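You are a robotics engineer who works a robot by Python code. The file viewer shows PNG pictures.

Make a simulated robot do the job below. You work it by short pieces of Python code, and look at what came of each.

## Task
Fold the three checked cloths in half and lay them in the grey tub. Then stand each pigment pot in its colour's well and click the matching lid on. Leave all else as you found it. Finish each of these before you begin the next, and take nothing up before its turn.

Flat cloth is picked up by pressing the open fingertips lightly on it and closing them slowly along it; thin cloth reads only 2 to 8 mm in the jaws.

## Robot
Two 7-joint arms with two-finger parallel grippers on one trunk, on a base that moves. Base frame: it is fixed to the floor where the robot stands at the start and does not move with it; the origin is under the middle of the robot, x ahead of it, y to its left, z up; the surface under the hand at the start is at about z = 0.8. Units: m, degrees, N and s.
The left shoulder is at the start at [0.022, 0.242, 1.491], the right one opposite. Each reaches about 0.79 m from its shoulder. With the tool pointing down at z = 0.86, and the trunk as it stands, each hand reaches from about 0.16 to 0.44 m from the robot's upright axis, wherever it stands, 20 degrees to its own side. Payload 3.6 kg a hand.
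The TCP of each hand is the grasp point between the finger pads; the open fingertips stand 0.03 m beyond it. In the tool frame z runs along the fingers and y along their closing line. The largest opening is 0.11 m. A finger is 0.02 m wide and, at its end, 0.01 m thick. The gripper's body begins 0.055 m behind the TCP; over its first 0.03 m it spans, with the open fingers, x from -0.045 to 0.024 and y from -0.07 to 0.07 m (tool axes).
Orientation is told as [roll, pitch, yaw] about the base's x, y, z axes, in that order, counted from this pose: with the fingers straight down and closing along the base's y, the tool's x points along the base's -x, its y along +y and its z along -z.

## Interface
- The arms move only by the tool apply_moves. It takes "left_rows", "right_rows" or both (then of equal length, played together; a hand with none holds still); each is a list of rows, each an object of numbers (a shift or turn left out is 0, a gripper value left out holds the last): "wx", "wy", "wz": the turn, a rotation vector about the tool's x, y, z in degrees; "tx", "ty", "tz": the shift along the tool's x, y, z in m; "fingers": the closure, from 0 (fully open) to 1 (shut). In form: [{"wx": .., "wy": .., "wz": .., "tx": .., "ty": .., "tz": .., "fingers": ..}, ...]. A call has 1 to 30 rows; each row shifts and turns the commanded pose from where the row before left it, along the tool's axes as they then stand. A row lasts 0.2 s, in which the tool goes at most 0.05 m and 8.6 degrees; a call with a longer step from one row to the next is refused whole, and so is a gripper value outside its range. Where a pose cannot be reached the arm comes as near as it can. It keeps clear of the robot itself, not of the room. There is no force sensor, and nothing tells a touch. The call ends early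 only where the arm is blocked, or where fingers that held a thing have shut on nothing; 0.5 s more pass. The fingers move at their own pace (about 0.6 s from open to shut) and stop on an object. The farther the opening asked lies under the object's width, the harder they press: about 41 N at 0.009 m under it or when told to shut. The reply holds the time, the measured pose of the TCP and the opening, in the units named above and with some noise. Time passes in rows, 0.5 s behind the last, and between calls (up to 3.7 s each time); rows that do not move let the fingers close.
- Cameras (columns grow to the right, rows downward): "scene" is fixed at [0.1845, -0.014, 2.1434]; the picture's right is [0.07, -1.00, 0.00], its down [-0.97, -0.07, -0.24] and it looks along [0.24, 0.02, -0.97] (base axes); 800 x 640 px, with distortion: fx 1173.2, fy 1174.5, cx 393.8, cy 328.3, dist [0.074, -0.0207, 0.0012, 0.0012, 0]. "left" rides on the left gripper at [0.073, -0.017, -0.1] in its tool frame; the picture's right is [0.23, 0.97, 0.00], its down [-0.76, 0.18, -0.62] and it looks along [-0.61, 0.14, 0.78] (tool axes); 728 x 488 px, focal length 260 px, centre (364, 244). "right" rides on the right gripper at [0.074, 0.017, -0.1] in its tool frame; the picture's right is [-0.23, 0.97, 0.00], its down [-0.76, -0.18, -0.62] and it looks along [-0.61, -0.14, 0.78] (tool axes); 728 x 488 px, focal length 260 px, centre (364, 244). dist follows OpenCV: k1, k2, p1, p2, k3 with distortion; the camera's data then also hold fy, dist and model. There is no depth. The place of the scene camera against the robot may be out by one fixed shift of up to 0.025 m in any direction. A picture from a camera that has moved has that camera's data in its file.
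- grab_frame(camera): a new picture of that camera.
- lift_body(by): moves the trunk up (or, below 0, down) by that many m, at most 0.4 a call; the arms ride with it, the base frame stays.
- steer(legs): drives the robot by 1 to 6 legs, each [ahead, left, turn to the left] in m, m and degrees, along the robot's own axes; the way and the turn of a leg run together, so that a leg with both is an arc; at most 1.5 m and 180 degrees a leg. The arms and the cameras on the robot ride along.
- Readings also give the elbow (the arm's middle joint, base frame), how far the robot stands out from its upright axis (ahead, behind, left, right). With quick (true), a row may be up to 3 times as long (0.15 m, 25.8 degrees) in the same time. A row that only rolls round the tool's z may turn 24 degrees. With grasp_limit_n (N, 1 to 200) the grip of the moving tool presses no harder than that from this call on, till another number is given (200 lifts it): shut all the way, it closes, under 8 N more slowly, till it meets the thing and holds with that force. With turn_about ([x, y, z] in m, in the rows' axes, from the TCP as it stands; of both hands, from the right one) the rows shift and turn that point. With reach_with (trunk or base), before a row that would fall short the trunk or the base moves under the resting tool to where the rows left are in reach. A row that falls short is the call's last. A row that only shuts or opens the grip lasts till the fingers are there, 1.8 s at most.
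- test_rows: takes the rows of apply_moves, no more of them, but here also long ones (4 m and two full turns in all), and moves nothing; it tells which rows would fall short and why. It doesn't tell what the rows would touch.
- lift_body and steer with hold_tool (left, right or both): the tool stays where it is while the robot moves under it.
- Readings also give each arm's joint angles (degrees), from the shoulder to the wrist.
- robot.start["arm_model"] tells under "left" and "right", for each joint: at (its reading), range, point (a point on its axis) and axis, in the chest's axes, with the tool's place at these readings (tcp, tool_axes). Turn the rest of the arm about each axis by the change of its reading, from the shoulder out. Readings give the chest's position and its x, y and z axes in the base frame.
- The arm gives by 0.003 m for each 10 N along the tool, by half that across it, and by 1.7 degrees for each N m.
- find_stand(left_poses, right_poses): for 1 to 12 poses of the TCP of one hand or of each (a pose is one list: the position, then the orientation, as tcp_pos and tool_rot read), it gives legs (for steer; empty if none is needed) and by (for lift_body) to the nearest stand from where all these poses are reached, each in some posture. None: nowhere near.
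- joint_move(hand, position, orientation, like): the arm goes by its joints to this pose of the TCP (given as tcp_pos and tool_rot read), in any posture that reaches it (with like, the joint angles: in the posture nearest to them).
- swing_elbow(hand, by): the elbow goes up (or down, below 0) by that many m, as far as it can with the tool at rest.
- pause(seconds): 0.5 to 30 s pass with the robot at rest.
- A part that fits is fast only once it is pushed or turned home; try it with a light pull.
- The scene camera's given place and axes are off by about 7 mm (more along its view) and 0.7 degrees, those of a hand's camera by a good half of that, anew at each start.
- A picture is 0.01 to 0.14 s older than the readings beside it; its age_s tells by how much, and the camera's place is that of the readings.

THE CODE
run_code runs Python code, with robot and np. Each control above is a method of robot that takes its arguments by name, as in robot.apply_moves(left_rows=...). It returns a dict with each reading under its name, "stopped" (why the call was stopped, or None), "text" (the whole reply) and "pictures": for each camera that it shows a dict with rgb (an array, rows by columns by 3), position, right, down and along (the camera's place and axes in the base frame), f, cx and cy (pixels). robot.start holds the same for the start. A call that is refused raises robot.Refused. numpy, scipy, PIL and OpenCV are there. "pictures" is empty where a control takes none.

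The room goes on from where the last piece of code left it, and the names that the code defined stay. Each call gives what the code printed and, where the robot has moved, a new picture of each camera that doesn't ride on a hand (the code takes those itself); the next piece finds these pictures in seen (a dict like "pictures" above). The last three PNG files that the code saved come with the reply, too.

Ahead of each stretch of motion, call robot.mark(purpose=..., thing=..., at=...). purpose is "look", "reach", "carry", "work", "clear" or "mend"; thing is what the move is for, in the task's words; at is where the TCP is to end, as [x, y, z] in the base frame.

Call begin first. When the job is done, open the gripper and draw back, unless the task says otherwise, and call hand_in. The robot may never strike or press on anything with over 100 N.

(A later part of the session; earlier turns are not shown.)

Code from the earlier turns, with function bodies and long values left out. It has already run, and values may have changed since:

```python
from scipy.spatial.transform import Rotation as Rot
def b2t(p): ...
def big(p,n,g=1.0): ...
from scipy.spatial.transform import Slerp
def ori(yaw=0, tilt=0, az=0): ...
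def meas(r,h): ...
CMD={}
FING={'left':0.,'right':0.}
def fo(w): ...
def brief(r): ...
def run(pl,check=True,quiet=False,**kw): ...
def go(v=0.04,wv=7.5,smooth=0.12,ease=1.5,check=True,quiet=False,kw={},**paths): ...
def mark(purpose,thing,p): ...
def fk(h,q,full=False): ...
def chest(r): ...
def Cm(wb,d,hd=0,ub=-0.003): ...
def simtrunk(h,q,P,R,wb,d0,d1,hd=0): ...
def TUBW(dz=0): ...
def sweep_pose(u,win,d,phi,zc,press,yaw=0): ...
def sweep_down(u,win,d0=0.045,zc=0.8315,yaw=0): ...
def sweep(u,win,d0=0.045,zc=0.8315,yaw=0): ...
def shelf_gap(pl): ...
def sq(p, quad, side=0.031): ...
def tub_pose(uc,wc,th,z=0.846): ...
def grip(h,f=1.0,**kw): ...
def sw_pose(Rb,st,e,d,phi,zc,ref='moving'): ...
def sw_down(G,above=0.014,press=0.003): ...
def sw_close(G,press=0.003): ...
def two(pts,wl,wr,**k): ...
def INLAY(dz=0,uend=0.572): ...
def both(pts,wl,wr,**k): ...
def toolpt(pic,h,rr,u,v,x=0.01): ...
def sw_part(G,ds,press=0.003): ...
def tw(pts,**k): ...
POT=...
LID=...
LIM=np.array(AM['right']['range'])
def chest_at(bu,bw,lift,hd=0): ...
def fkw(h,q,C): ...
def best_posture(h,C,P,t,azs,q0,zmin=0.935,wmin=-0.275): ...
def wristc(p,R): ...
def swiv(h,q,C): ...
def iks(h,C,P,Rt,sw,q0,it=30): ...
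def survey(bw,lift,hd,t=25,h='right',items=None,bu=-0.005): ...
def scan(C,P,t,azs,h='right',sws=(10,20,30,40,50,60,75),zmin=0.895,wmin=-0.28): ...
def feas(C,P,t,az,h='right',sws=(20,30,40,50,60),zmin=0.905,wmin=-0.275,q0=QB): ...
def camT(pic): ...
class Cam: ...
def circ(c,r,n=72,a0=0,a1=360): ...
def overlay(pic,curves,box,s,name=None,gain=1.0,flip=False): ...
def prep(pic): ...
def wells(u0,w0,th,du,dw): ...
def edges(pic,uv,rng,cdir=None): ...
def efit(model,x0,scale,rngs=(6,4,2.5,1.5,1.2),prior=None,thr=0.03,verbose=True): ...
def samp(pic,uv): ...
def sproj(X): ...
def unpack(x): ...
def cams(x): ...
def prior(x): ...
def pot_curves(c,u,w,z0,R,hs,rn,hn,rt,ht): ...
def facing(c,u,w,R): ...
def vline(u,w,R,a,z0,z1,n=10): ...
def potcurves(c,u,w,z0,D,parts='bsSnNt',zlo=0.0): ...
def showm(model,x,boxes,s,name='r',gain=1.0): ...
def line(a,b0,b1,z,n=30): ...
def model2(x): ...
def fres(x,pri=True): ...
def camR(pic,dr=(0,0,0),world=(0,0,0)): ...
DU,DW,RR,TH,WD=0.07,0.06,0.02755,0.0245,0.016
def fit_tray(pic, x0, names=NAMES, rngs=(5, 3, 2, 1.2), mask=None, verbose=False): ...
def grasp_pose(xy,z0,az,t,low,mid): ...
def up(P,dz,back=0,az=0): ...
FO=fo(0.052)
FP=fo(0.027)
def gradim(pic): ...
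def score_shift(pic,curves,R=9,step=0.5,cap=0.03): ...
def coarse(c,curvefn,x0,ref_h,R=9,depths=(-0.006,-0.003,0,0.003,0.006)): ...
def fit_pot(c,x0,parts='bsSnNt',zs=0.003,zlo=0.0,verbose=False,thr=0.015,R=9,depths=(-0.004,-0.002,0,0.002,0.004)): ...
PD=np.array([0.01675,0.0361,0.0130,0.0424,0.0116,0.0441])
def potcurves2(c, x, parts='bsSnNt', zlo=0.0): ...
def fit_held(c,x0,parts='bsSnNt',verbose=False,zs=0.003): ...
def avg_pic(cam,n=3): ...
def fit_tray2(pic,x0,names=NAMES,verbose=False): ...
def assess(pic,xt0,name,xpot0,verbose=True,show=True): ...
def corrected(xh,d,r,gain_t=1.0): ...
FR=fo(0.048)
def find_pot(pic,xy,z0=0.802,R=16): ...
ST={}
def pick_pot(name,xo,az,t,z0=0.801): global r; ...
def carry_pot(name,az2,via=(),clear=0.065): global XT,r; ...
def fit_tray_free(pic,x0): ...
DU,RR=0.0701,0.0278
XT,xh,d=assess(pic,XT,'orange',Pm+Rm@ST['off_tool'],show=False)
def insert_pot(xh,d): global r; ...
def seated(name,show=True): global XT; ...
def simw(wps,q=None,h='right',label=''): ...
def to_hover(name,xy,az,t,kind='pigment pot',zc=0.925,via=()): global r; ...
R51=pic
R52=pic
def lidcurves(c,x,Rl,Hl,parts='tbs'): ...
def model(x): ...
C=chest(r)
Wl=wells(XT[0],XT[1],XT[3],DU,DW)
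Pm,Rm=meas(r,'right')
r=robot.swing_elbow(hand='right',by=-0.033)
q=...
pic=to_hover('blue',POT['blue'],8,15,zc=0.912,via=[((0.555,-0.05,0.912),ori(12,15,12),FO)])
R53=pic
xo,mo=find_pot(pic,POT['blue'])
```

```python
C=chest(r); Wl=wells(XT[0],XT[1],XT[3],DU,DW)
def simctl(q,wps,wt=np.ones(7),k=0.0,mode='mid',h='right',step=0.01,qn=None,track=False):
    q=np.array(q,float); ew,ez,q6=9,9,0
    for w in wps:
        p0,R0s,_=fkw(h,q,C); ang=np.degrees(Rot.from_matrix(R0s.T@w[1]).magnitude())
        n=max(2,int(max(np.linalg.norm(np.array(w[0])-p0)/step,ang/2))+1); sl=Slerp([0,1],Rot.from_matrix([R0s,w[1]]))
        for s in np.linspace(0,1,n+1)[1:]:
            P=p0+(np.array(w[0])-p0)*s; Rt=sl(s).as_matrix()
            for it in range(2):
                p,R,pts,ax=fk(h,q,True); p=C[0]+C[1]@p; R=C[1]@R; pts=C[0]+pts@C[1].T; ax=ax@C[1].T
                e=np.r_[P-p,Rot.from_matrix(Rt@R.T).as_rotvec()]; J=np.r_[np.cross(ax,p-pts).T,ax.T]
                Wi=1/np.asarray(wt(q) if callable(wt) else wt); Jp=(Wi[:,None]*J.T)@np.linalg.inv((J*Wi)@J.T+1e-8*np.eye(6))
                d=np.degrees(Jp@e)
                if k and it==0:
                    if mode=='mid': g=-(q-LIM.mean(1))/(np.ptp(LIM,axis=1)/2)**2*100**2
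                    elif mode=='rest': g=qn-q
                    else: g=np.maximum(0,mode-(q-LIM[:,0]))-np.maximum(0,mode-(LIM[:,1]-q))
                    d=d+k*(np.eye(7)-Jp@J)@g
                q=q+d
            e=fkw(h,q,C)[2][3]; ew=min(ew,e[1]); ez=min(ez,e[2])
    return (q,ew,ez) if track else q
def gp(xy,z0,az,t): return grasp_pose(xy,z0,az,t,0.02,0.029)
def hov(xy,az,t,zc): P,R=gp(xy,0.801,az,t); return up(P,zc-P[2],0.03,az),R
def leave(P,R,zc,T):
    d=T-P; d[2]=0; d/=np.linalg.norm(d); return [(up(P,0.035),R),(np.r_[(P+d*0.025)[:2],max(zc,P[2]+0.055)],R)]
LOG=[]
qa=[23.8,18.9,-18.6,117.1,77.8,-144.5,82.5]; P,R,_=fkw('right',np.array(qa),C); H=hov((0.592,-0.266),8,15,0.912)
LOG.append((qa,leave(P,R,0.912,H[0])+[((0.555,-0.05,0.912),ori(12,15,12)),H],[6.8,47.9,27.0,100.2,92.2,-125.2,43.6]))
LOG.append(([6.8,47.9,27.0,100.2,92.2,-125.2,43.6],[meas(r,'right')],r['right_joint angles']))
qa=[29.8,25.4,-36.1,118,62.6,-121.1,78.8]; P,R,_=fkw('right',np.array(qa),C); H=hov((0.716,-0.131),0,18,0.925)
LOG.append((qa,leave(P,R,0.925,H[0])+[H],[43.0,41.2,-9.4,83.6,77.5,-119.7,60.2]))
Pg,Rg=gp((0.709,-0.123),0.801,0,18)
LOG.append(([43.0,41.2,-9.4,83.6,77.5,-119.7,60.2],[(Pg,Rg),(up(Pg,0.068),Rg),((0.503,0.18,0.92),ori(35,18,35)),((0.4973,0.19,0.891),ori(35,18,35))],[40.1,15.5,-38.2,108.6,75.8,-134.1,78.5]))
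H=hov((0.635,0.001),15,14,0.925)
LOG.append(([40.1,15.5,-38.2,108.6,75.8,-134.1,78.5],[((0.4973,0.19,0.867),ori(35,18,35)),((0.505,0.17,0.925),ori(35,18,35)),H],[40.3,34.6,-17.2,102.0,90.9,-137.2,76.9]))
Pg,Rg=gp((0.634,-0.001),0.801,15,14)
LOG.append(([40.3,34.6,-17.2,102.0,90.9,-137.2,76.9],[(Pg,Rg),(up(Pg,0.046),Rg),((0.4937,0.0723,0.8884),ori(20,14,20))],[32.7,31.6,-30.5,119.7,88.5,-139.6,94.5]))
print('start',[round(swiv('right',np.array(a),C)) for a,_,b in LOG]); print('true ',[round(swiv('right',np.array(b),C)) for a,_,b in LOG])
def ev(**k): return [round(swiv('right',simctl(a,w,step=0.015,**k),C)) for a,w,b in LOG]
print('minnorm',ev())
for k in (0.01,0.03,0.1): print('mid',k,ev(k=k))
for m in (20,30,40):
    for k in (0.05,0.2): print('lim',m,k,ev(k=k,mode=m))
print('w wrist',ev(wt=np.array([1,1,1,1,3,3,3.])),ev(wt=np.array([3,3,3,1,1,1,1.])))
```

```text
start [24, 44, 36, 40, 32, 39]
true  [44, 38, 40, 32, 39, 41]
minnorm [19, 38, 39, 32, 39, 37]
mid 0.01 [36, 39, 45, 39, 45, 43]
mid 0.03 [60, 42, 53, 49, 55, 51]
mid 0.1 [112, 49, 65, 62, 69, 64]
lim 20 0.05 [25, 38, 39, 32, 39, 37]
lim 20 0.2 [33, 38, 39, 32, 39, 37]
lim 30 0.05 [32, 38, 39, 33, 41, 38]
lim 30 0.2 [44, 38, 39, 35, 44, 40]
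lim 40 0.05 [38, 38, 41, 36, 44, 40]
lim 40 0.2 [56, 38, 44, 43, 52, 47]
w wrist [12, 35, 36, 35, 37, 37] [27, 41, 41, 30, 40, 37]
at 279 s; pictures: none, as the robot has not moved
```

```python
for m,k in ((25,0.5),(24,1.0),(27,0.35),(22,1.5)): print(m,k,ev(k=k,mode=m))
KW=dict(k=0.35,mode=27,step=0.015,track=True)
def rep(lbl,q,wps):
    q,ew,ez=simctl(q,wps,**KW); e=fkw('right',q,C)[2][3]
    print(f'{lbl}: elbow min w {ew:.3f} z {ez:.3f} | end {np.round(e,3)} q4 {q[3]:.0f} q6 {q[5]:.0f} sw {swiv("right",q,C):.0f}'); return q
q0=np.array(r['right_joint angles']); Pg,Rg=meas(r,'right')
Pw,Rw=gp(Wl['blue'],0.813,35,15)
qb=rep('blue->well',q0,[(up(Pg,0.02),Rg),((0.57,-0.18,0.885),Rg),((0.47,-0.01,0.895),ori(25,15,25)),((0.43,0.08,0.895),Rw),(up(Pw,0.025),Rw),(Pw,Rw)])
for t,az in ((15,10),(25,10),(25,30),(32,20)):
    Pg2,Rg2=gp(POT['purple'],0.801,az,t); Pw2,Rw2=gp(Wl['purple'],0.813,45,t)
    V=[((0.44,0.09,0.905),ori(35,t,35)),((0.50,-0.02,0.89),ori(az+5,t,az+5)),((0.51,-0.14,0.885),Rg2),((0.46,-0.23,0.89),Rg2)]
    print('t',t,'az',az)
    q=rep('   to purple',qb,[(up(Pw,0.04),Rw)]+V+[(up(Pg2,0.035),Rg2),(Pg2,Rg2)])
    q=rep('   to well',q,[(up(Pg2,0.02),Rg2),((0.50,-0.14,0.88),Rg2),((0.48,-0.02,0.89),Rw2),(up(Pw2,0.025),Rw2),(Pw2,Rw2)])
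```

```text
25 0.5 [45, 38, 39, 33, 41, 38]
24 1.0 [47, 38, 39, 32, 41, 39]
27 0.35 [45, 38, 39, 34, 42, 39]
22 1.5 [45, 38, 39, 32, 39, 37]
blue->well: elbow min w -0.268 z 0.931 | end [ 0.303 -0.146  0.931] q4 124 q6 -136 sw 38
t 15 az 10
   to purple: elbow min w -0.336 z 0.936 | end [ 0.105 -0.313  0.994] q4 120 q6 -105 sw 60
   to well: elbow min w -0.329 z 0.949 | end [ 0.286 -0.213  0.949] q4 130 q6 -125 sw 46
t 25 az 10
   to purple: elbow min w -0.338 z 0.936 | end [ 0.067 -0.312  1.004] q4 123 q6 -86 sw 65
   to well: elbow min w -0.330 z 0.946 | end [ 0.251 -0.237  0.946] q4 135 q6 -109 sw 47
t 25 az 30
   to purple: elbow min w -0.337 z 0.936 | end [ 0.076 -0.314  1.003] q4 117 q6 -89 sw 64
   to well: elbow min w -0.330 z 0.944 | end [ 0.249 -0.235  0.944] q4 135 q6 -109 sw 46
t 32 az 20
   to purple: elbow min w -0.354 z 0.936 | end [ 0.047 -0.315  1.018] q4 121 q6 -72 sw 70
   to well: elbow min w -0.327 z 0.941 | end [ 0.217 -0.247  0.941] q4 138 q6 -97 sw 45
at 279 s; pictures: none, as the robot has not moved
```

```python
def carry_path(name,az2,via,kind=' pigment pot',f=None,hz=0.009):
    global r,XT
    f=FP if f is None else f
    Rw=ori(az2,ST['t'],az2); Wl=wells(XT[0],XT[1],XT[3],DU,DW)
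    Ph=np.r_[Wl[name],XT[2]+hz]-Rw@ST['off_tool']
    mark('carry',name+kind,up(Ph,-0.023))
    wps=[(up(ST['Pg'],0.018),ST['Rg'],f)]+[(np.array(v[:3]),ori(v[3],ST['t'],v[3]),f) for v in via]+[(up(Ph,0.005),Rw,f),(Ph,Rw,f)]
    r=go(right=wps,v=0.038,smooth=0.1)
    pic=avg_pic('right'); Pm,Rm=meas(r,'right')
    XT,xh,dd=assess(pic,XT,name,Pm+Rm@ST['off_tool'])
    ST.update(xh=xh,d=dd,pic2=pic)
carry_path('blue',35,[(0.57,-0.19,0.888,10),(0.465,-0.02,0.897,25),(0.425,0.07,0.897,35)])
```

```text
left p [0.3903 0.4406 0.9698] err mm [-0.3 -0.3  0.3] rot err 0.1 w 0.0507 elb [0.157 0.618 1.058] q [64.8, 36.5, -56.2, 116.6, 110.2, -136.6, 26.1]
right p [0.4281 0.1332 0.8883] err mm [ 0.7 -0.2 -0.6] rot err 0.2 w 0.0326 elb [ 0.322 -0.146  0.944] q [34.6, 27.6, -42.6, 126.3, 88.5, -141.2, 95.0]
t 282.8 base [-0.0015  0.1379] hd 18.4 chest [0.0487 0.1518 1.1928] pitch 8.2 out [0.51, 0.29, 0.48, 0.44]
fit: n 213 median |res| px 0.22
fit: n 144 median |res| px 0.17
tray [ 0.4674  0.1366  0.8266 -0.0329 -0.0009  0.004 ] pot [ 0.4324  0.1369  0.8345 -0.0128  0.0114] tilt deg [-0.7  0.7] well-pot mm [ 0.   0.9 -7.8]
at 283 s; pictures: scene, r.png
```

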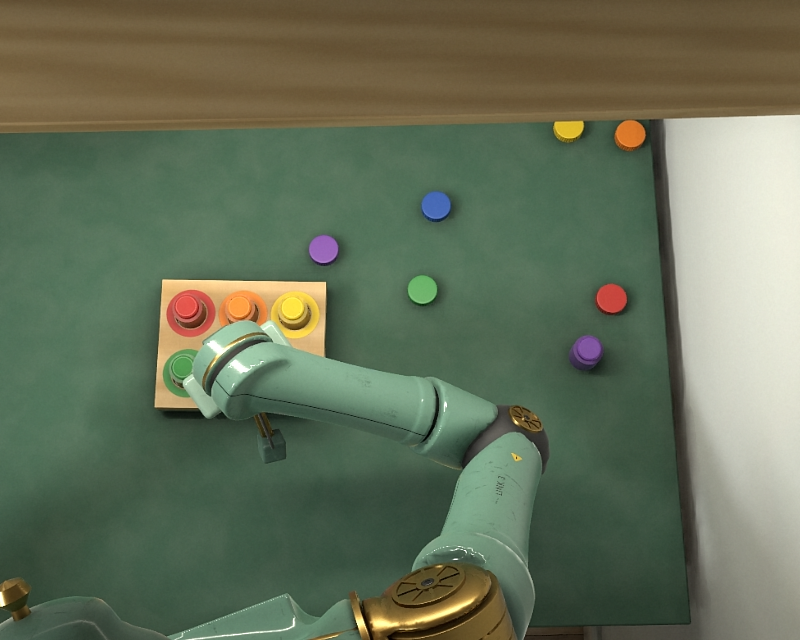

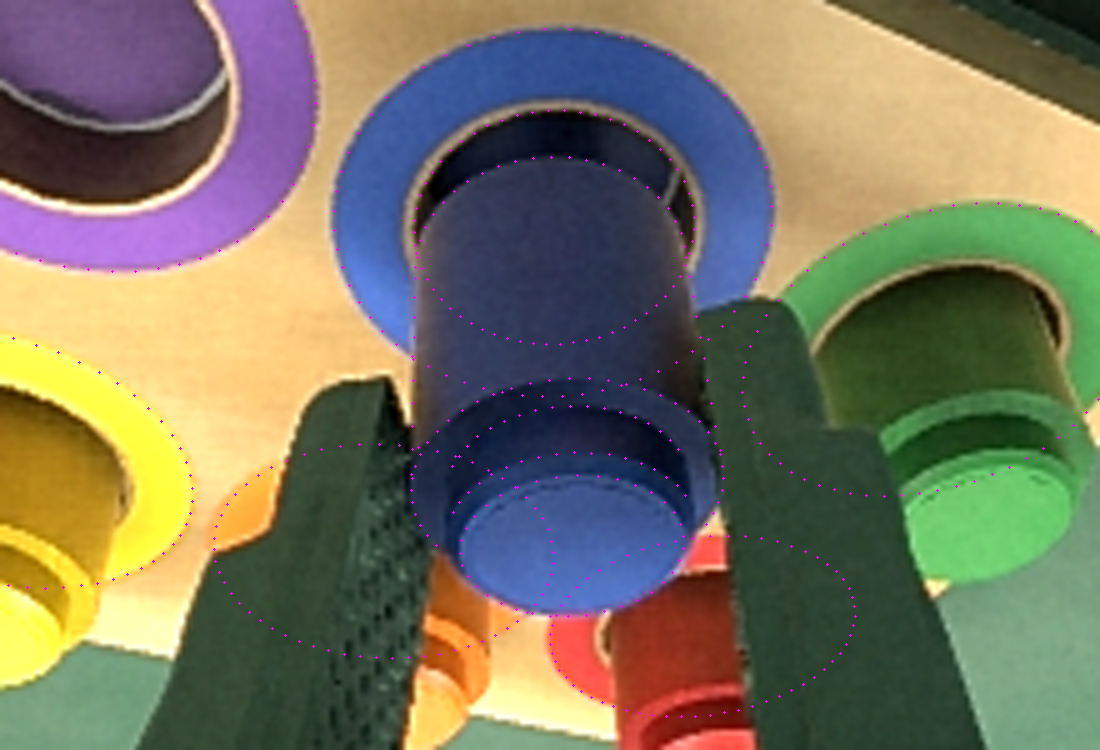

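```python
print(ST['name'], np.round(CMD['right'][0],4), FING, r['right_width'], r['t'])
pic=avg_pic('right'); Pm,Rm=meas(r,'right')
XT,xh,dd=assess(pic,XT,'blue',Pm+Rm@ST['off_tool']); ST.update(xh=xh,d=dd,pic2=pic)
```

```text
blue [0.4274 0.1334 0.8889] {'left': np.float64(0.5454545454545454), 'right': np.float64(0.7545454545454545)} 0.0326 282.8
fit: n 215 median |res| px 0.23
fit: n 145 median |res| px 0.16
tray [ 0.467   0.1376  0.8273 -0.0363  0.0071  0.0056] pot [ 0.4322  0.1379  0.8347 -0.0053  0.0119] tilt deg [-0.3  0.7] well-pot mm [-0.2  0.9 -7.4]
at 283 s; pictures: r.png
```

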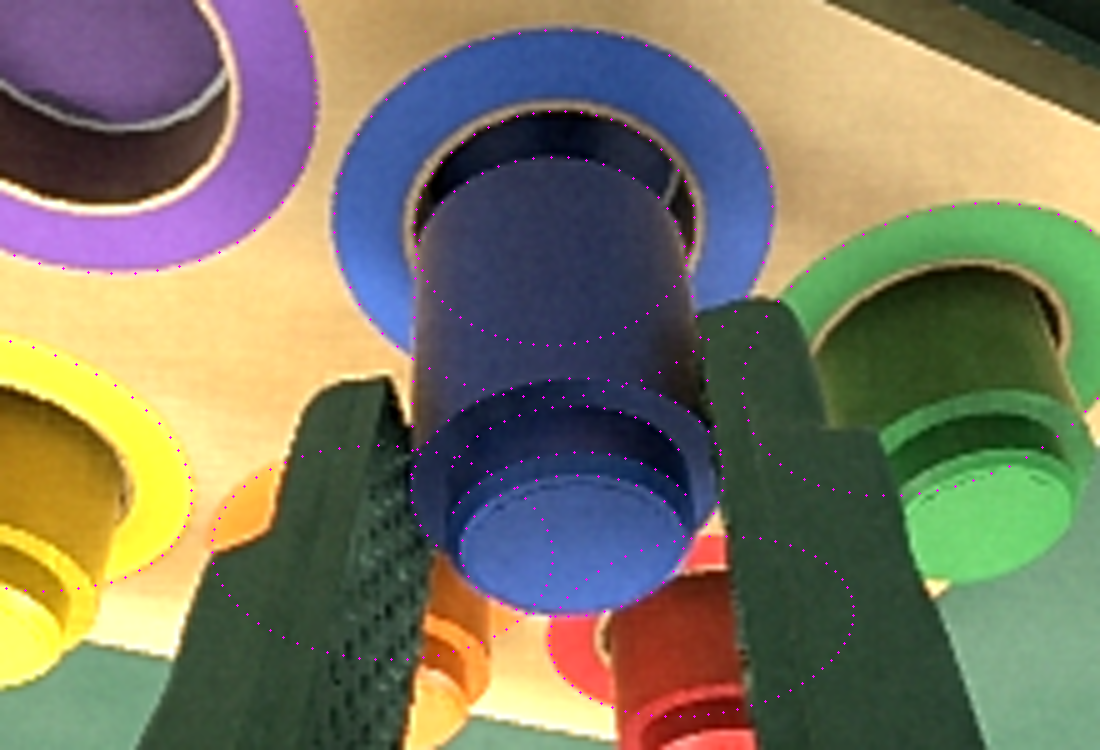

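```python
assert insert_pot(ST['xh'],ST['d'])
_=seated('blue',show=True)
C=chest(r); Wl=wells(XT[0],XT[1],XT[3],DU,DW); qb=np.array(r['right_joint angles']); Pw,Rw=meas(r,'right')
def tuck(q,dz):
    p,R,pts=fkw('right',q,C); z1=pts[3][2]+dz; sw=swiv('right',q,C)
    while sw>2:
        sw-=1; q,ok=iks('right',C,p,R,sw,q)
        if fkw('right',q,C)[2][3][2]<=z1: break
    return q
for t,az,mid in ((20,10,(0.50,-0.02,0.89)),(24,0,(0.50,-0.02,0.89)),(24,0,(0.52,-0.06,0.885))):
  for dz in (-0.04,-0.06):
    Pg2,Rg2=gp(POT['purple'],0.801,az,t); Pw2,Rw2=gp(Wl['purple'],0.813,35,t)
    print('t',t,'az',az,'dz',dz)
    q=rep('   to mid',qb,[(up(Pw,0.036),Rw),((0.425,0.09,0.903),ori(32,20,32)),((0.45,0.02,0.898),ori(20,t,20)),(mid,ori(az+5,t,az+5))])
    q=tuck(q,dz)
    q=rep('   to purple',q,[((0.49,-0.16,0.888),Rg2),((0.445,-0.245,0.89),Rg2),(up(Pg2,0.035),Rg2),(Pg2,Rg2)])
    q=rep('   to well',q,[(up(Pg2,0.02),Rg2),((0.49,-0.14,0.88),Rg2),((0.46,-0.02,0.893),Rw2),(up(Pw2,0.025),Rw2),(Pw2,Rw2)])
```

```text
lag at 6 mm [-0.  -0.4 -0.2]
lag at floor [ 0.2 -0.2  0.5]
blue seated: pot-well mm [  0.3   0.6 -14.1] tray [ 0.4677  0.1371  0.8273 -0.0363  0.0053  0.0007]
t 20 az 10 dz -0.04
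   to mid: elbow min w -0.262 z 0.937 | end [ 0.278 -0.262  0.982] q4 127 q6 -119 sw 54
   to purple: elbow min w -0.290 z 0.943 | end [ 0.094 -0.264  0.949] q4 122 q6 -111 sw 46
   to well: elbow min w -0.278 z 0.913 | end [ 0.235 -0.184  0.913] q4 134 q6 -130 sw 32
t 20 az 10 dz -0.06
   to mid: elbow min w -0.262 z 0.937 | end [ 0.278 -0.262  0.982] q4 127 q6 -119 sw 54
   to purple: elbow min w -0.265 z 0.923 | end [ 0.103 -0.237  0.927] q4 122 q6 -119 sw 37
   to well: elbow min w -0.251 z 0.903 | end [ 0.222 -0.169  0.903] q4 134 q6 -133 sw 28
t 24 az 0 dz -0.04
   to mid: elbow min w -0.258 z 0.937 | end [ 0.273 -0.257  0.974] q4 129 q6 -121 sw 52
   to purple: elbow min w -0.296 z 0.937 | end [ 0.074 -0.272  0.959] q4 125 q6 -101 sw 51
   to well: elbow min w -0.284 z 0.914 | end [ 0.223 -0.195  0.914] q4 136 q6 -122 sw 33
t 24 az 0 dz -0.06
   to mid: elbow min w -0.258 z 0.937 | end [ 0.273 -0.257  0.974] q4 129 q6 -121 sw 52
   to purple: elbow min w -0.269 z 0.915 | end [ 0.081 -0.243  0.936] q4 125 q6 -108 sw 42
   to well: elbow min w -0.255 z 0.899 | end [ 0.202 -0.171  0.899] q4 136 q6 -126 sw 26
t 24 az 0 dz -0.04
   to mid: elbow min w -0.281 z 0.937 | end [ 0.261 -0.281  0.989] q4 125 q6 -111 sw 57
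   to purple: elbow min w -0.303 z 0.953 | end [ 0.073 -0.278  0.966] q4 125 q6 -99 sw 53
   to well: elbow min w -0.291 z 0.917 | end [ 0.228 -0.2    0.917] q4 136 q6 -121 sw 35
t 24 az 0 dz -0.06
   to mid: elbow min w -0.281 z 0.937 | end [ 0.261 -0.281  0.989] q4 125 q6 -111 sw 57
   to purple: elbow min w -0.278 z 0.931 | end [ 0.079 -0.253  0.943] q4 125 q6 -105 sw 45
   to well: elbow min w -0.265 z 0.904 | end [ 0.209 -0.18   0.904] q4 136 q6 -125 sw 28
at 285 s; pictures: scene, r.png
```

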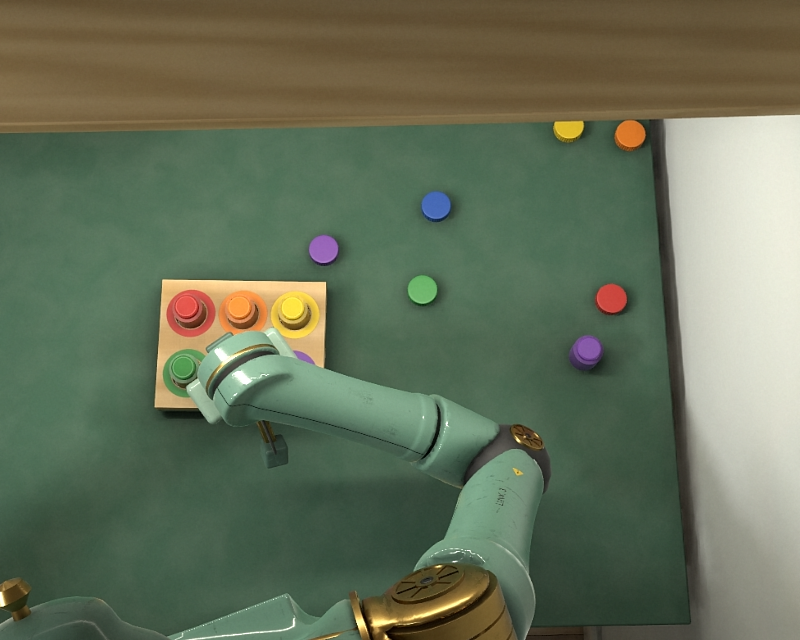

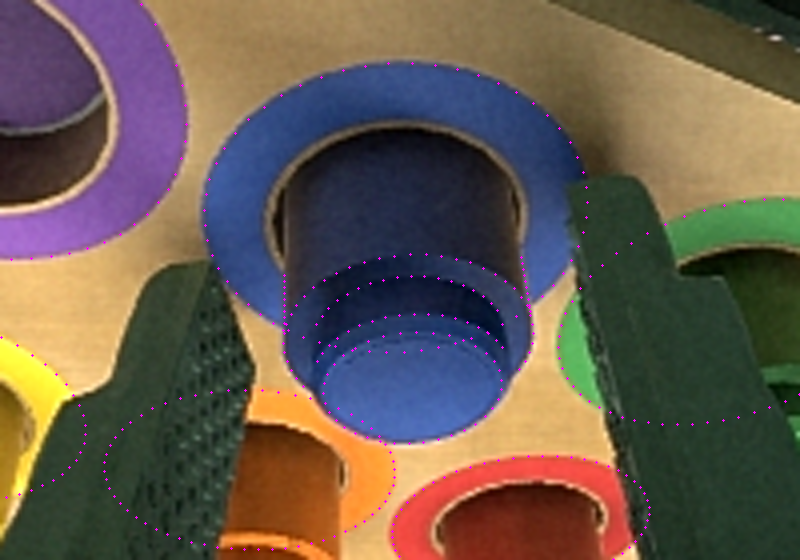

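```python
P,R=CMD['right']; t,az=20,10
Pg2,Rg2=gp(POT['purple'],0.801,az,t)
mark('reach','purple pigment pot',Pg2)
r=go(right=[(up(P,0.042),R,FR),((0.425,0.09,0.906),ori(32,20,32),FO),((0.45,0.02,0.90),ori(20,t,20),FO),((0.50,-0.02,0.892),ori(15,t,15),FO)],v=0.035,smooth=0.08)
ez=b2t(np.array(r['right_elbow']))[2]
if ez>0.935:
    r=robot.swing_elbow(hand='right',by=float(0.92-ez)); brief(r)
C=chest(r)
WP=[((0.49,-0.16,0.89),Rg2),((0.43,-0.258,0.893),Rg2)]
_=rep('to purple',np.array(r['right_joint angles']),WP+[(Pg2,Rg2)])
```

```text
left p [0.3903 0.4406 0.9698] err mm [-0.3 -0.3  0.3] rot err 0.1 w 0.0507 elb [0.158 0.618 1.058] q [65.1, 36.5, -56.3, 116.8, 110.5, -136.7, 26.3]
right p [ 0.5002 -0.0198  0.8922] err mm [0.2 0.2 0.2] rot err 0.2 w 0.0517 elb [ 0.278 -0.261  0.98 ] q [19.1, 47.2, -17.7, 127.5, 80.3, -119.9, 81.9]
t 288.1 base [-0.0015  0.1379] hd 18.4 chest [0.049  0.1519 1.1916] pitch 8.2 out [0.51, 0.29, 0.48, 0.54]
left p [0.3903 0.4407 0.9697] err mm [-0.3 -0.2  0.2] rot err 0.1 w 0.0507 elb [0.158 0.617 1.058] q [65.1, 36.5, -56.3, 116.7, 110.4, -136.7, 26.3]
right p [ 0.5001 -0.0193  0.8915] err mm [ 0.1  0.7 -0.5] rot err 0.3 w 0.0517 elb [ 0.245 -0.192  0.919] q [14.3, 28.4, -3.8, 127.5, 79.6, -138.2, 76.2]
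t 289.1 base [-0.0015  0.1379] hd 18.4 chest [0.0489 0.152  1.1918] pitch 8.2 out [0.51, 0.29, 0.48, 0.46]
to purple: elbow min w -0.262 z 0.921 | end [ 0.106 -0.231  0.923] q4 122 q6 -120 sw 36
at 289 s; pictures: scene
```

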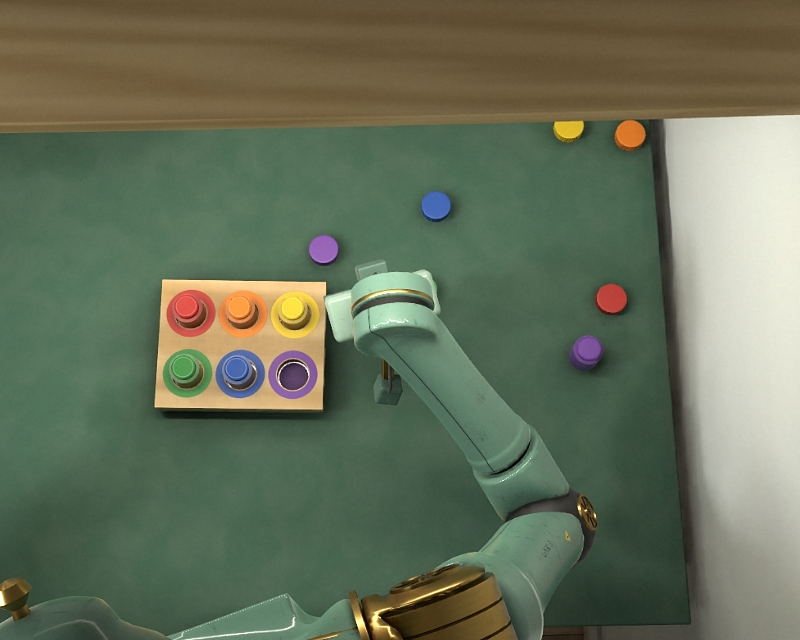

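```python
r=go(right=[(*w,FO) for w in [WP[0],(up(Pg2,0.04,0.04*np.tan(np.radians(t))*0.7,az),Rg2)]],v=0.035)
pic=avg_pic('right',2); R54=pic
xo,mo=find_pot(pic,POT['purple']); print(np.round(xo,4),POT['purple'])
assert np.linalg.norm(xo[:2]-POT['purple'])<0.012 and abs(xo[2]-0.801)<0.005
pick_pot('purple',xo,az,t)
carry_path('purple',35,[(0.49,-0.14,0.882,12),(0.455,-0.02,0.895,28)])
big(R54,'r2')
```

```text
left p [0.3903 0.4405 0.9698] err mm [-0.3 -0.4  0.3] rot err 0.1 w 0.0507 elb [0.157 0.617 1.058] q [65.0, 36.5, -56.2, 116.7, 110.3, -136.6, 26.2]
right p [ 0.4255 -0.2646  0.8929] err mm [0.7 0.6 0.3] rot err 0.1 w 0.0517 elb [ 0.1   -0.261  0.944] q [-18.1, 28.2, 49.6, 126.9, 92.0, -124.8, 36.1]
t 291.5 base [-0.0015  0.1379] hd 18.4 chest [0.0488 0.1519 1.1923] pitch 8.2 out [0.51, 0.29, 0.48, 0.57]
fit: n 152 median |res| px 0.13
[ 0.4434 -0.2626  0.8012] (0.443, -0.262)
fit: n 148 median |res| px 0.18
pot at grasp [ 0.4436 -0.262   0.8   ] in tool mm [ 0.6 -0.3 24.8] track [ 0.5  0.8 -0.1]
width 0.0326
left p [0.3902 0.4406 0.9698] err mm [-0.4 -0.3  0.3] rot err 0.1 w 0.0507 elb [0.157 0.617 1.058] q [65.0, 36.5, -56.2, 116.7, 110.4, -136.6, 26.3]
right p [0.4243 0.074  0.8888] err mm [ 0.8 -0.5 -0.3] rot err 0.3 w 0.0326 elb [ 0.239 -0.165  0.906] q [15.0, 24.4, -21.4, 136.2, 79.5, -142.7, 77.1]
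t 297.6 base [-0.0015  0.1379] hd 18.4 chest [0.0488 0.1521 1.1921] pitch 8.2 out [0.51, 0.29, 0.48, 0.43]
fit: n 174 median |res| px 0.17
fit: n 146 median |res| px 0.16
tray [ 0.4679  0.1357  0.8267 -0.0381  0.0062 -0.003 ] pot [ 0.4307  0.079   0.8366 -0.0065 -0.0088] tilt deg [-0.4 -0.5] well-pot mm [-0.  -1.9 -9.9]
at 298 s; pictures: scene, r.png, r2.png
```

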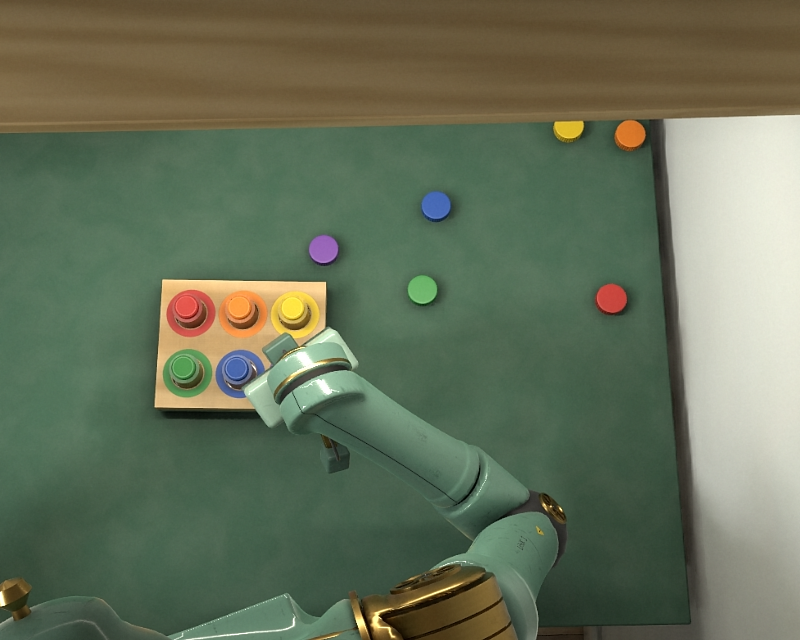

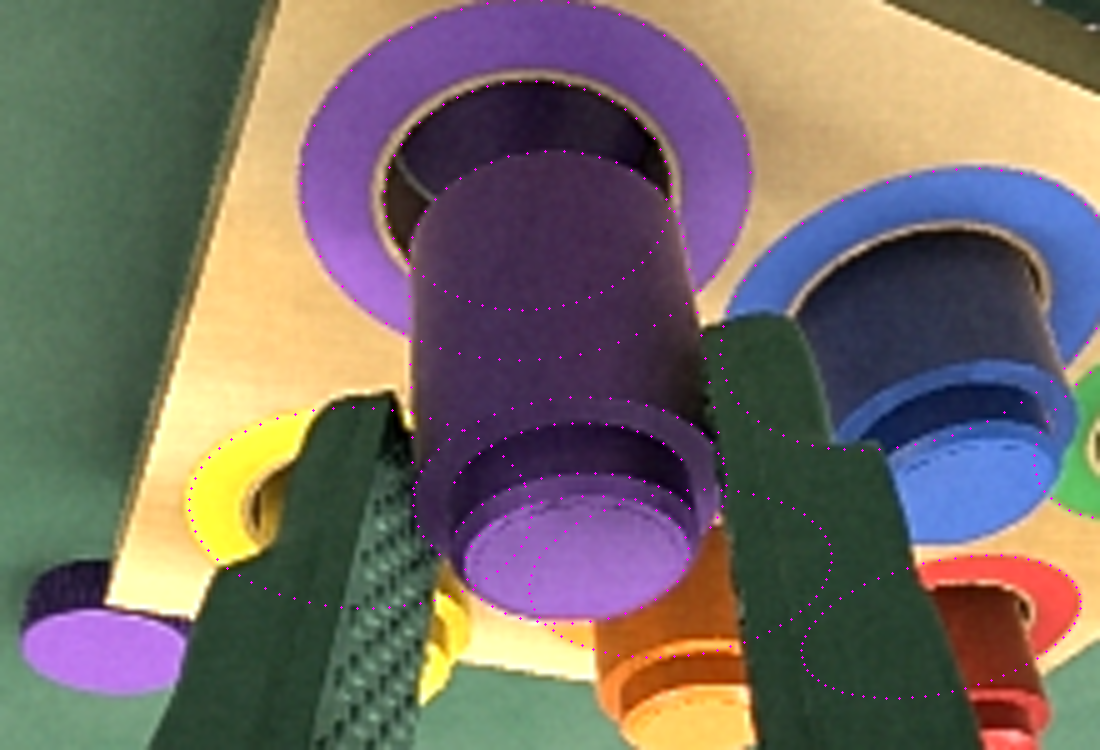

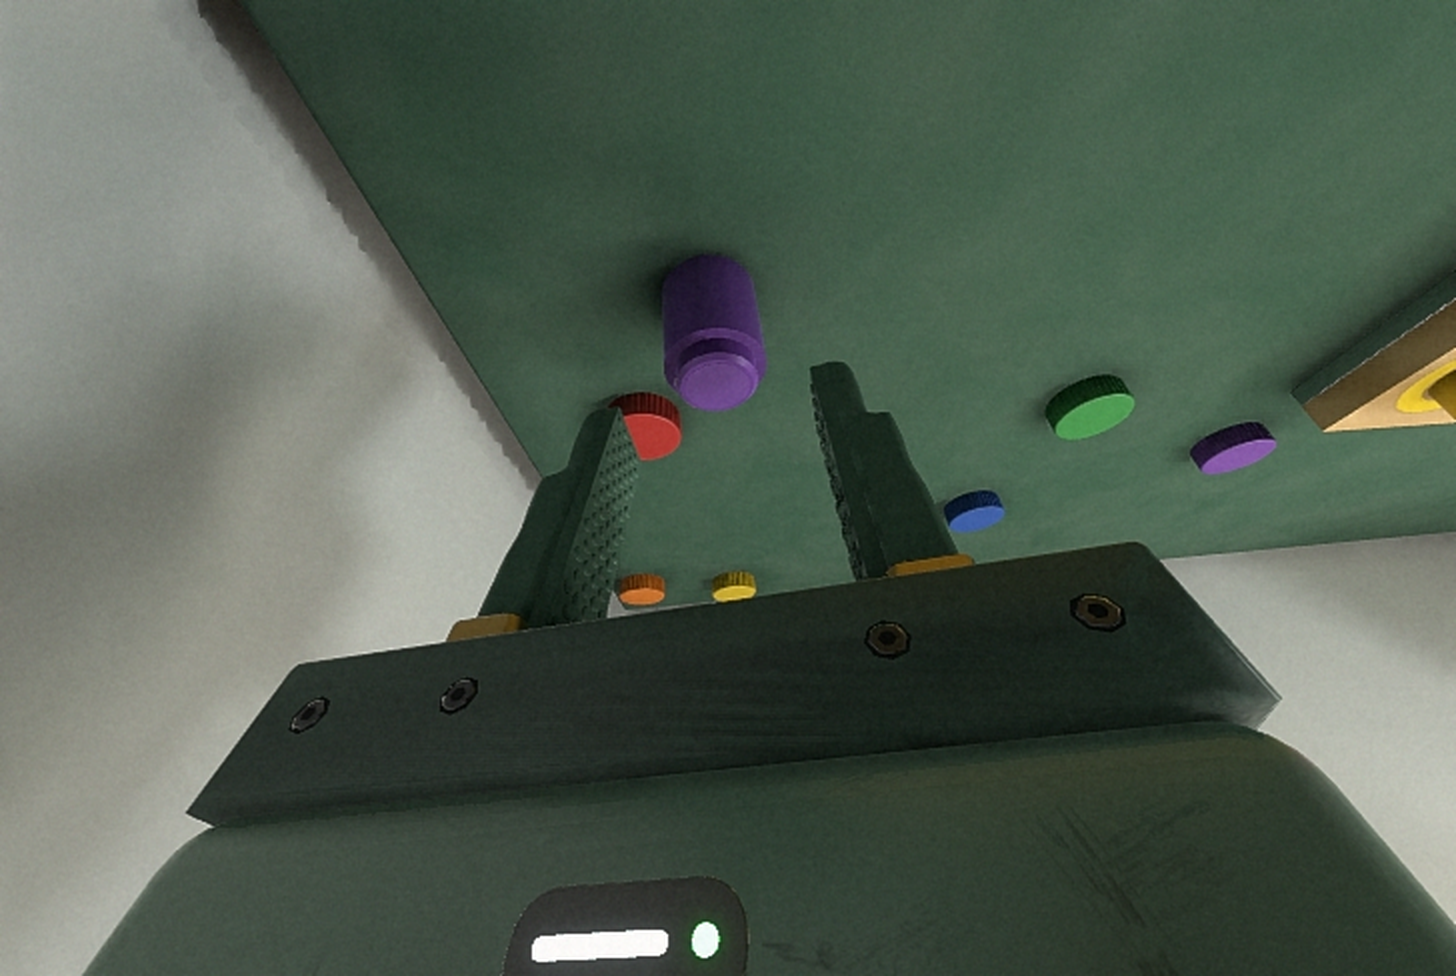

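```python
assert insert_pot(ST['xh'],ST['d'])
Rs=seated('purple',show=True)
LR,LH=0.017,0.0124
def fit_lid(c,x0,R=10,zs=0.0015,verbose=False,parts='tb',depths=(-0.002,0,0.002)):
    cf=lambda x:lidcurves(c,x,LR,LH,parts); z0=x0[2]
    x1,s=coarse(c,cf,x0,LH,R,depths); model=lambda x:[(c.pic,uv) for uv in cf(x)]
    x=efit(model,x1,[1e-3]*3,rngs=(1.5,1.2,1.0),prior=lambda x:[0.3*(x[2]-z0)/zs],thr=0.015,verbose=verbose)
    return x,model
for nm,pic,xy in [('red',R53,(0.512,-0.298)),('green',R53,(0.529,-0.075)),('green',R54,(0.529,-0.075)),('blue',R53,(0.632,-0.092)),('purple',R52,(0.58,0.04)),('yellow',R51,(0.727,-0.253)),('orange',R51,(0.715,-0.3255)),('yellow',R53,(0.727,-0.253))]:
    x,m=fit_lid(camR(pic),[*xy,0.801],zs=0.0005,depths=(0,)); print(nm,np.round(x,4))
```

```text
lag at 6 mm [ 0.9 -0.2 -0.4]
lag at floor [ 0.7 -0.1  1.4]
purple seated: pot-well mm [  1.    0.9 -14.2] tray [ 0.4674  0.1355  0.8275 -0.0416  0.01   -0.0047]
red [ 0.5109 -0.2962  0.8023]
green [ 0.5264 -0.0784  0.7995]
green [ 0.525  -0.0789  0.7971]
blue [ 0.6283 -0.0978  0.7993]
purple [0.5806 0.0403 0.801 ]
yellow [ 0.7278 -0.2543  0.8008]
orange [ 0.7165 -0.3277  0.7996]
yellow [ 0.7244 -0.2592  0.7992]
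at 300 s; pictures: scene, r.png
```

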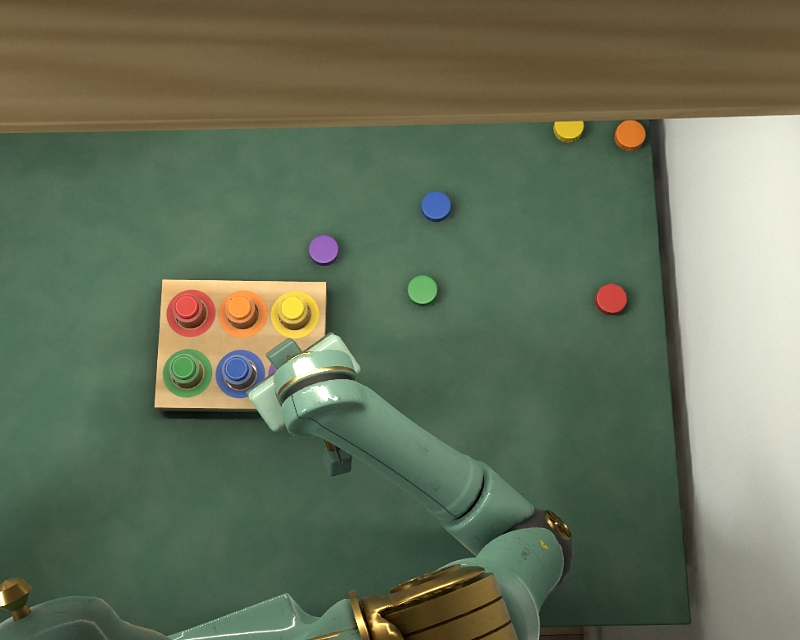

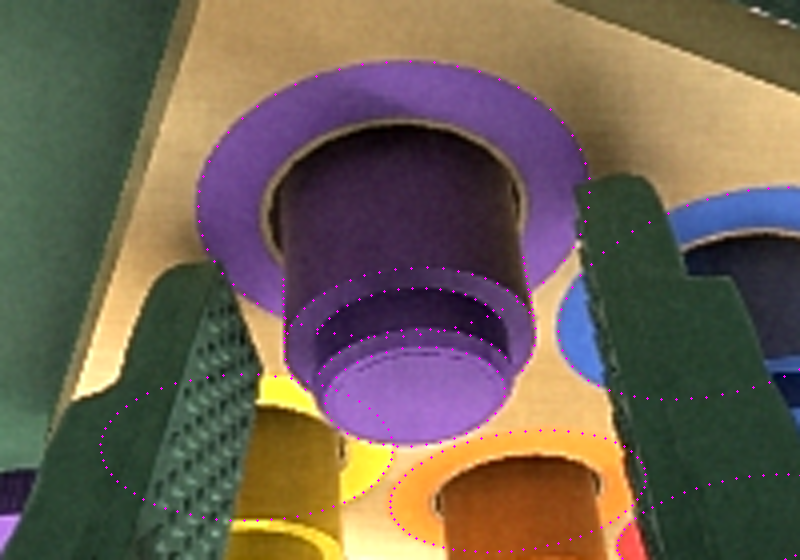

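```python
LID.update(red=(0.511,-0.296),green=(0.527,-0.078),blue=(0.630,-0.095),purple=(0.5806,0.0403),yellow=(0.726,-0.256),orange=(0.716,-0.327))
LOW=0.0028
def lid_pose(xy,z0,az,t): return grasp_pose(xy,z0,az,t,LOW,0.0085)
def lid_hover(name,az,t,via,dz=0.04,lift=0.042):
    global r
    Pg,Rg=lid_pose(LID[name],0.801,az,t); Ph=up(Pg,dz,dz*np.tan(np.radians(t))*0.5,az)
    P,R=CMD['right']; mark('reach',name+' lid',Pg)
    wps=([(up(P,lift),R,FING['right'])] if lift else [])+[(np.array(v[:3]),ori(v[3],v[4],v[3]),FO) for v in via]+[(Ph,Rg,FO)]
    global C; C=chest(r); q,ew,ez=simctl(np.array(r['right_joint angles']),wps+[(Pg,Rg)],**KW); print('sim elbow',round(ew,3),round(ez,3))
    assert ew>-0.285 and ez>0.885
    r=go(right=wps,v=0.038,smooth=0.08)
    pic=avg_pic('right',2); c=camR(pic); x,m=fit_lid(c,[*LID[name],0.801],R=14,verbose=True); print(name,'lid',np.round(x,4))
    uv=c.pr(x); showm(m,x,[(pic,(uv[0]-90,uv[1]-60,uv[0]+90,uv[1]+80))],4,gain=1.3)
    ST.update(name=name,az=az,t=t,xl=x,pic=pic); return x
xl=lid_hover('purple',12,12,[(0.47,0.03,0.907,25,16),(0.545,0.02,0.90,15,13)])
```

```text
sim elbow -0.212 0.904
left p [0.3903 0.4406 0.9698] err mm [-0.3 -0.3  0.3] rot err 0.1 w 0.0507 elb [0.158 0.617 1.058] q [65.0, 36.5, -56.2, 116.7, 110.4, -136.7, 26.3]
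right p [0.5714 0.0375 0.8749] err mm [ 0.3 -0.7 -0.3] rot err 0.1 w 0.0517 elb [ 0.332 -0.149  0.952] q [35.7, 27.1, -20.7, 102.5, 81.3, -135.7, 81.8]
t 302.3 base [-0.0015  0.1379] hd 18.4 chest [0.0489 0.152  1.192 ] pitch 8.2 out [0.55, 0.29, 0.48, 0.45]
fit: n 74 median |res| px 0.13
purple lid [0.5802 0.0412 0.8008]
at 302 s; pictures: scene, r.png
```

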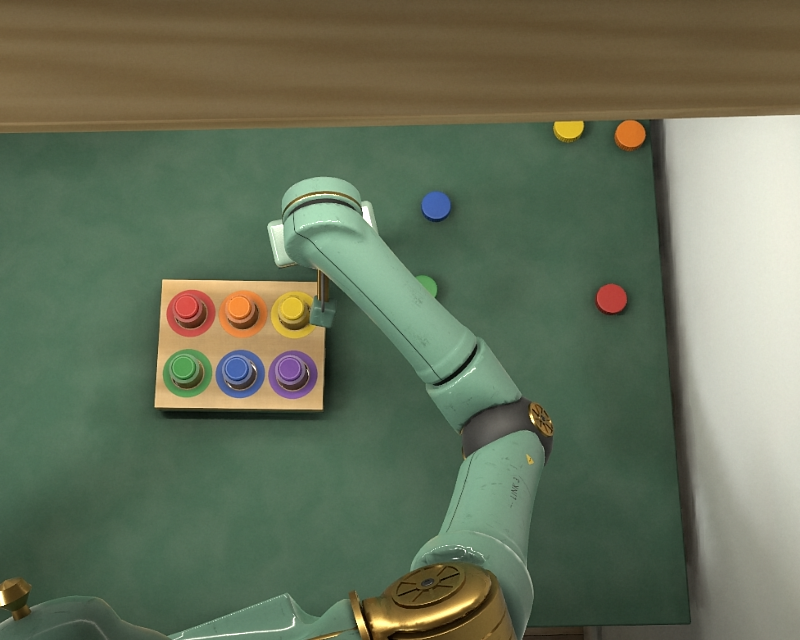

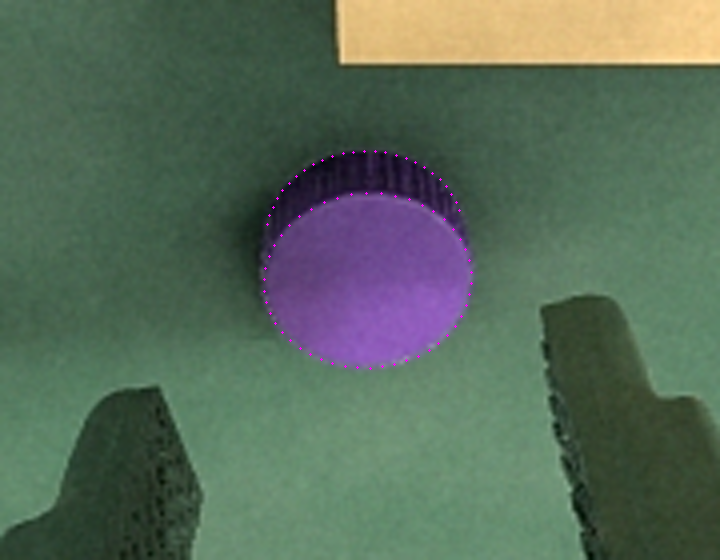

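```python
def lid_down(z0=0.800):
    global r
    Pg,Rg=lid_pose(ST['xl'][:2],z0,ST['az'],ST['t'])
    r=go(right=[(Pg,Rg,FO)],v=0.02,quiet=True)
    Pm,Rm=meas(r,'right'); pic=avg_pic('right',2); c=camR(pic)
    xa,ma=fit_lid(c,[*ST['xl'][:2],z0],R=6,zs=0.002,verbose=True)
    Pw,_=lid_pose(xa[:2],xa[2],ST['az'],ST['t'])
    print('lid at grasp',np.round(xa,4),'wanted-measured mm',np.round((Pw-Pm)*1000,1),'track',np.round((Pm-Pg)*1000,1))
    ST.update(Pg=Pg,Rg=Rg,xa=xa,corr=Pw-Pm,pic=pic); uv=c.pr(xa)
    showm(ma,xa,[(pic,(uv[0]-80,uv[1]-50,uv[0]+80,uv[1]+70))],6,gain=1.4)
lid_down()
```

```text
fit: n 72 median |res| px 0.20
lid at grasp [0.5804 0.0414 0.7991] wanted-measured mm [-0.9  0.5 -0.8] track [ 1.1 -0.3 -0.1]
at 304 s; pictures: scene, r.png
```

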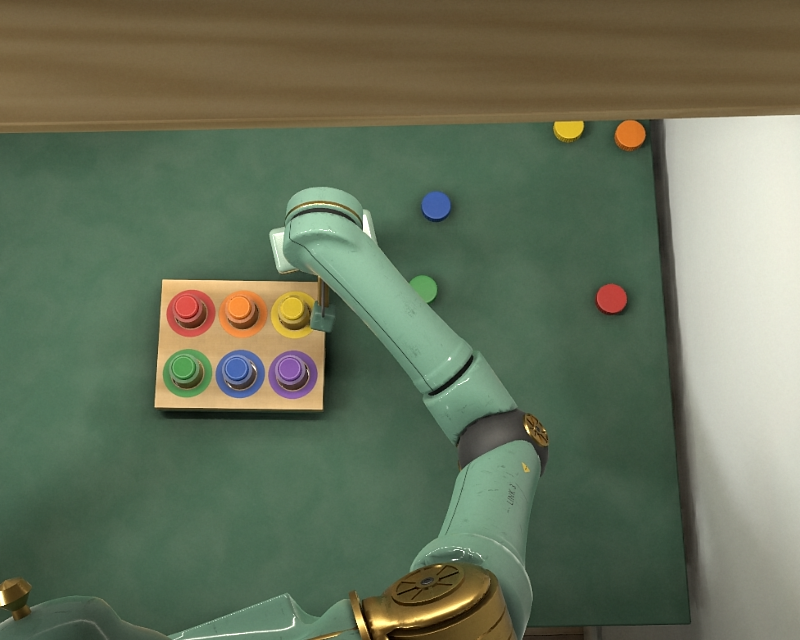

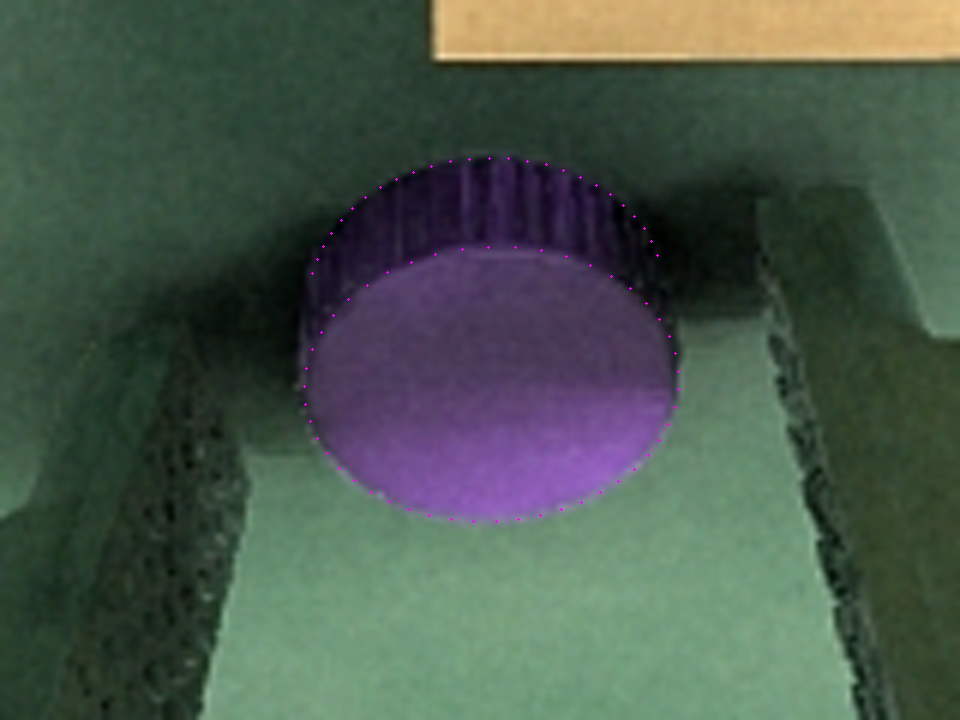

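```python
PZ=-0.0140   # pot bottom under the ring plane
def lid_close():
    global r
    c_=np.clip(ST['corr'],[-0.004,-0.004,-0.0015],[0.004,0.004,0.0015]); P1=ST['Pg']+c_; Rg=ST['Rg']
    r=run({'right':[(P1,Rg,fo(0.044)),(P1,Rg,fo(0.038)),(P1,Rg,1.0),(P1,Rg,1.0)]},check=False,quiet=True)
    Pm,Rm=meas(r,'right'); print('width',r['right_width'],'track',np.round((Pm-P1)*1000,1)); assert 0.030<r['right_width']<0.036
    ST.update(Pg=P1,off_tool=Rm.T@(ST['xa']-Pm)*np.array([1,0,1]))
def lidcurves2(c,x,parts='tb'):
    Rt=Rot.from_rotvec([x[3],x[4],0]).as_matrix(); B=np.array(x[:3])
    class V: pass
    v=V(); v.p=(c.p-B)@Rt; v.pr=lambda X:c.pr(X@Rt.T+B)
    return lidcurves(v,(0,0,0),LR,LH,parts)
def fit_lid_held(c,x0,verbose=False,zs=0.002):
    x1,_=fit_lid(c,x0,R=4,zs=zs); z0=x0[2]
    model=lambda x:[(c.pic,uv) for uv in lidcurves2(c,x)]
    x=efit(model,np.r_[x1,0,0],[1e-3]*3+[1e-2]*2,rngs=(1.5,1.2,1.0),prior=lambda x:[0.3*(x[2]-z0)/zs,0.3*x[3]/0.015,0.3*x[4]/0.015],thr=0.015,verbose=verbose)
    return x,model
def assess_lid(name,parts='sSnN',show=True):
    global XT
    pic=avg_pic('right'); Pm,Rm=meas(r,'right')
    x,c,mt=fit_tray2(pic,XT,verbose=True); XT=x; Wl=wells(x[0],x[1],x[3],DU,DW)
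    xh,mh=fit_lid_held(c,Pm+Rm@ST['off_tool'],verbose=True)
    x0=np.r_[Wl[name],x[2]+PZ]
    mp=lambda y:[(pic,uv) for uv in potcurves(c,y[0],y[1],x0[2],PD,parts,0.02)]
    s,D=score_shift(pic,[m[1] for m in mp(x0)],3,0.5); y0=c.hit(c.pr(x0+[0,0,0.036])+D,x0[2]+0.036)[:2]
    y=efit(mp,y0,[1e-3]*2,rngs=(1.5,1.0,1.0),thr=0.012)
    top=x0[2]+PD[5]; d=np.r_[y-xh[:2],top-xh[2]]
    print('tray',np.round(x,4),'pot-well mm',np.round((y-Wl[name])*1000,1),'lid',np.round(xh[:3],4),'tilt',np.round(np.degrees(xh[3:]),1),'pot top - lid bottom mm',np.round(d*1000,1),'in hand',np.round(Rm.T@(xh[:3]-Pm)*1000,1))
    uv=c.pr(xh[:3])
    if show: showm(lambda _:mt(x)+mh(xh)+mp(y),None,[(pic,(uv[0]-90,uv[1]-90,uv[0]+90,uv[1]+70))],6,gain=1.4)
    ST.update(xh=xh,d=d,pic2=pic,pot=y,c=c); return xh,d
def carry_lid(name,az2,via,first=0.02):
    global r,C
    Rw=ori(az2,ST['t'],az2); Wl=wells(XT[0],XT[1],XT[3],DU,DW)
    Ph=np.r_[Wl[name],XT[2]+PZ+PD[5]+0.007]-Rw@ST['off_tool']
    mark('carry',name+' lid',up(Ph,-0.012))
    wps=[(up(ST['Pg'],first),ST['Rg'],1.0)]+[(np.array(v[:3]),ori(v[3],ST['t'],v[3]),1.0) for v in via]+[(up(Ph,0.004),Rw,1.0),(Ph,Rw,1.0)]
    C=chest(r); q,ew,ez=simctl(np.array(r['right_joint angles']),wps,**KW); print('sim elbow',round(ew,3),round(ez,3),np.round(q),'Ph',np.round(Ph,4))
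    assert ew>-0.285 and ez>0.885
    r=go(right=wps,v=0.038,smooth=0.08)
    return assess_lid(name)
lid_close()
xh,d=carry_lid('purple',28,[(0.565,0.035,0.89,13),(0.52,0.035,0.903,18),(0.46,0.05,0.903,26)],first=0.025)
```

```text
width 0.0337 track [ 0.9 -0.4 -0. ]
sim elbow -0.21 0.944 [  34.   39.  -40.  132.   97. -140.  103.] Ph [0.4256 0.0744 0.8981]
left p [0.3902 0.4404 0.9699] err mm [-0.4 -0.5  0.4] rot err 0.1 w 0.0507 elb [0.157 0.617 1.058] q [64.9, 36.5, -56.2, 116.7, 110.3, -136.6, 26.2]
right p [0.4262 0.0737 0.8978] err mm [ 0.6 -0.7 -0.3] rot err 0.4 w 0.0337 elb [ 0.323 -0.2    0.968] q [33.4, 38.3, -39.2, 132.2, 97.1, -141.6, 103.2]
t 306.7 base [-0.0015  0.1378] hd 18.4 chest [0.0486 0.1518 1.1926] pitch 8.2 out [0.51, 0.29, 0.48, 0.5]
fit: n 186 median |res| px 0.18
fit: n 72 median |res| px 0.19
fit: n 75 median |res| px 0.24
tray [ 0.4675  0.1376  0.8277 -0.0352  0.0044  0.0026] pot-well mm [0.8 1. ] lid [0.4301 0.0769 0.8651] tilt [-1.6  0.9] pot top - lid bottom mm [ 1.   2.9 -7.3] in hand [ 2.   1.2 33. ]
at 307 s; pictures: scene, r.png
```

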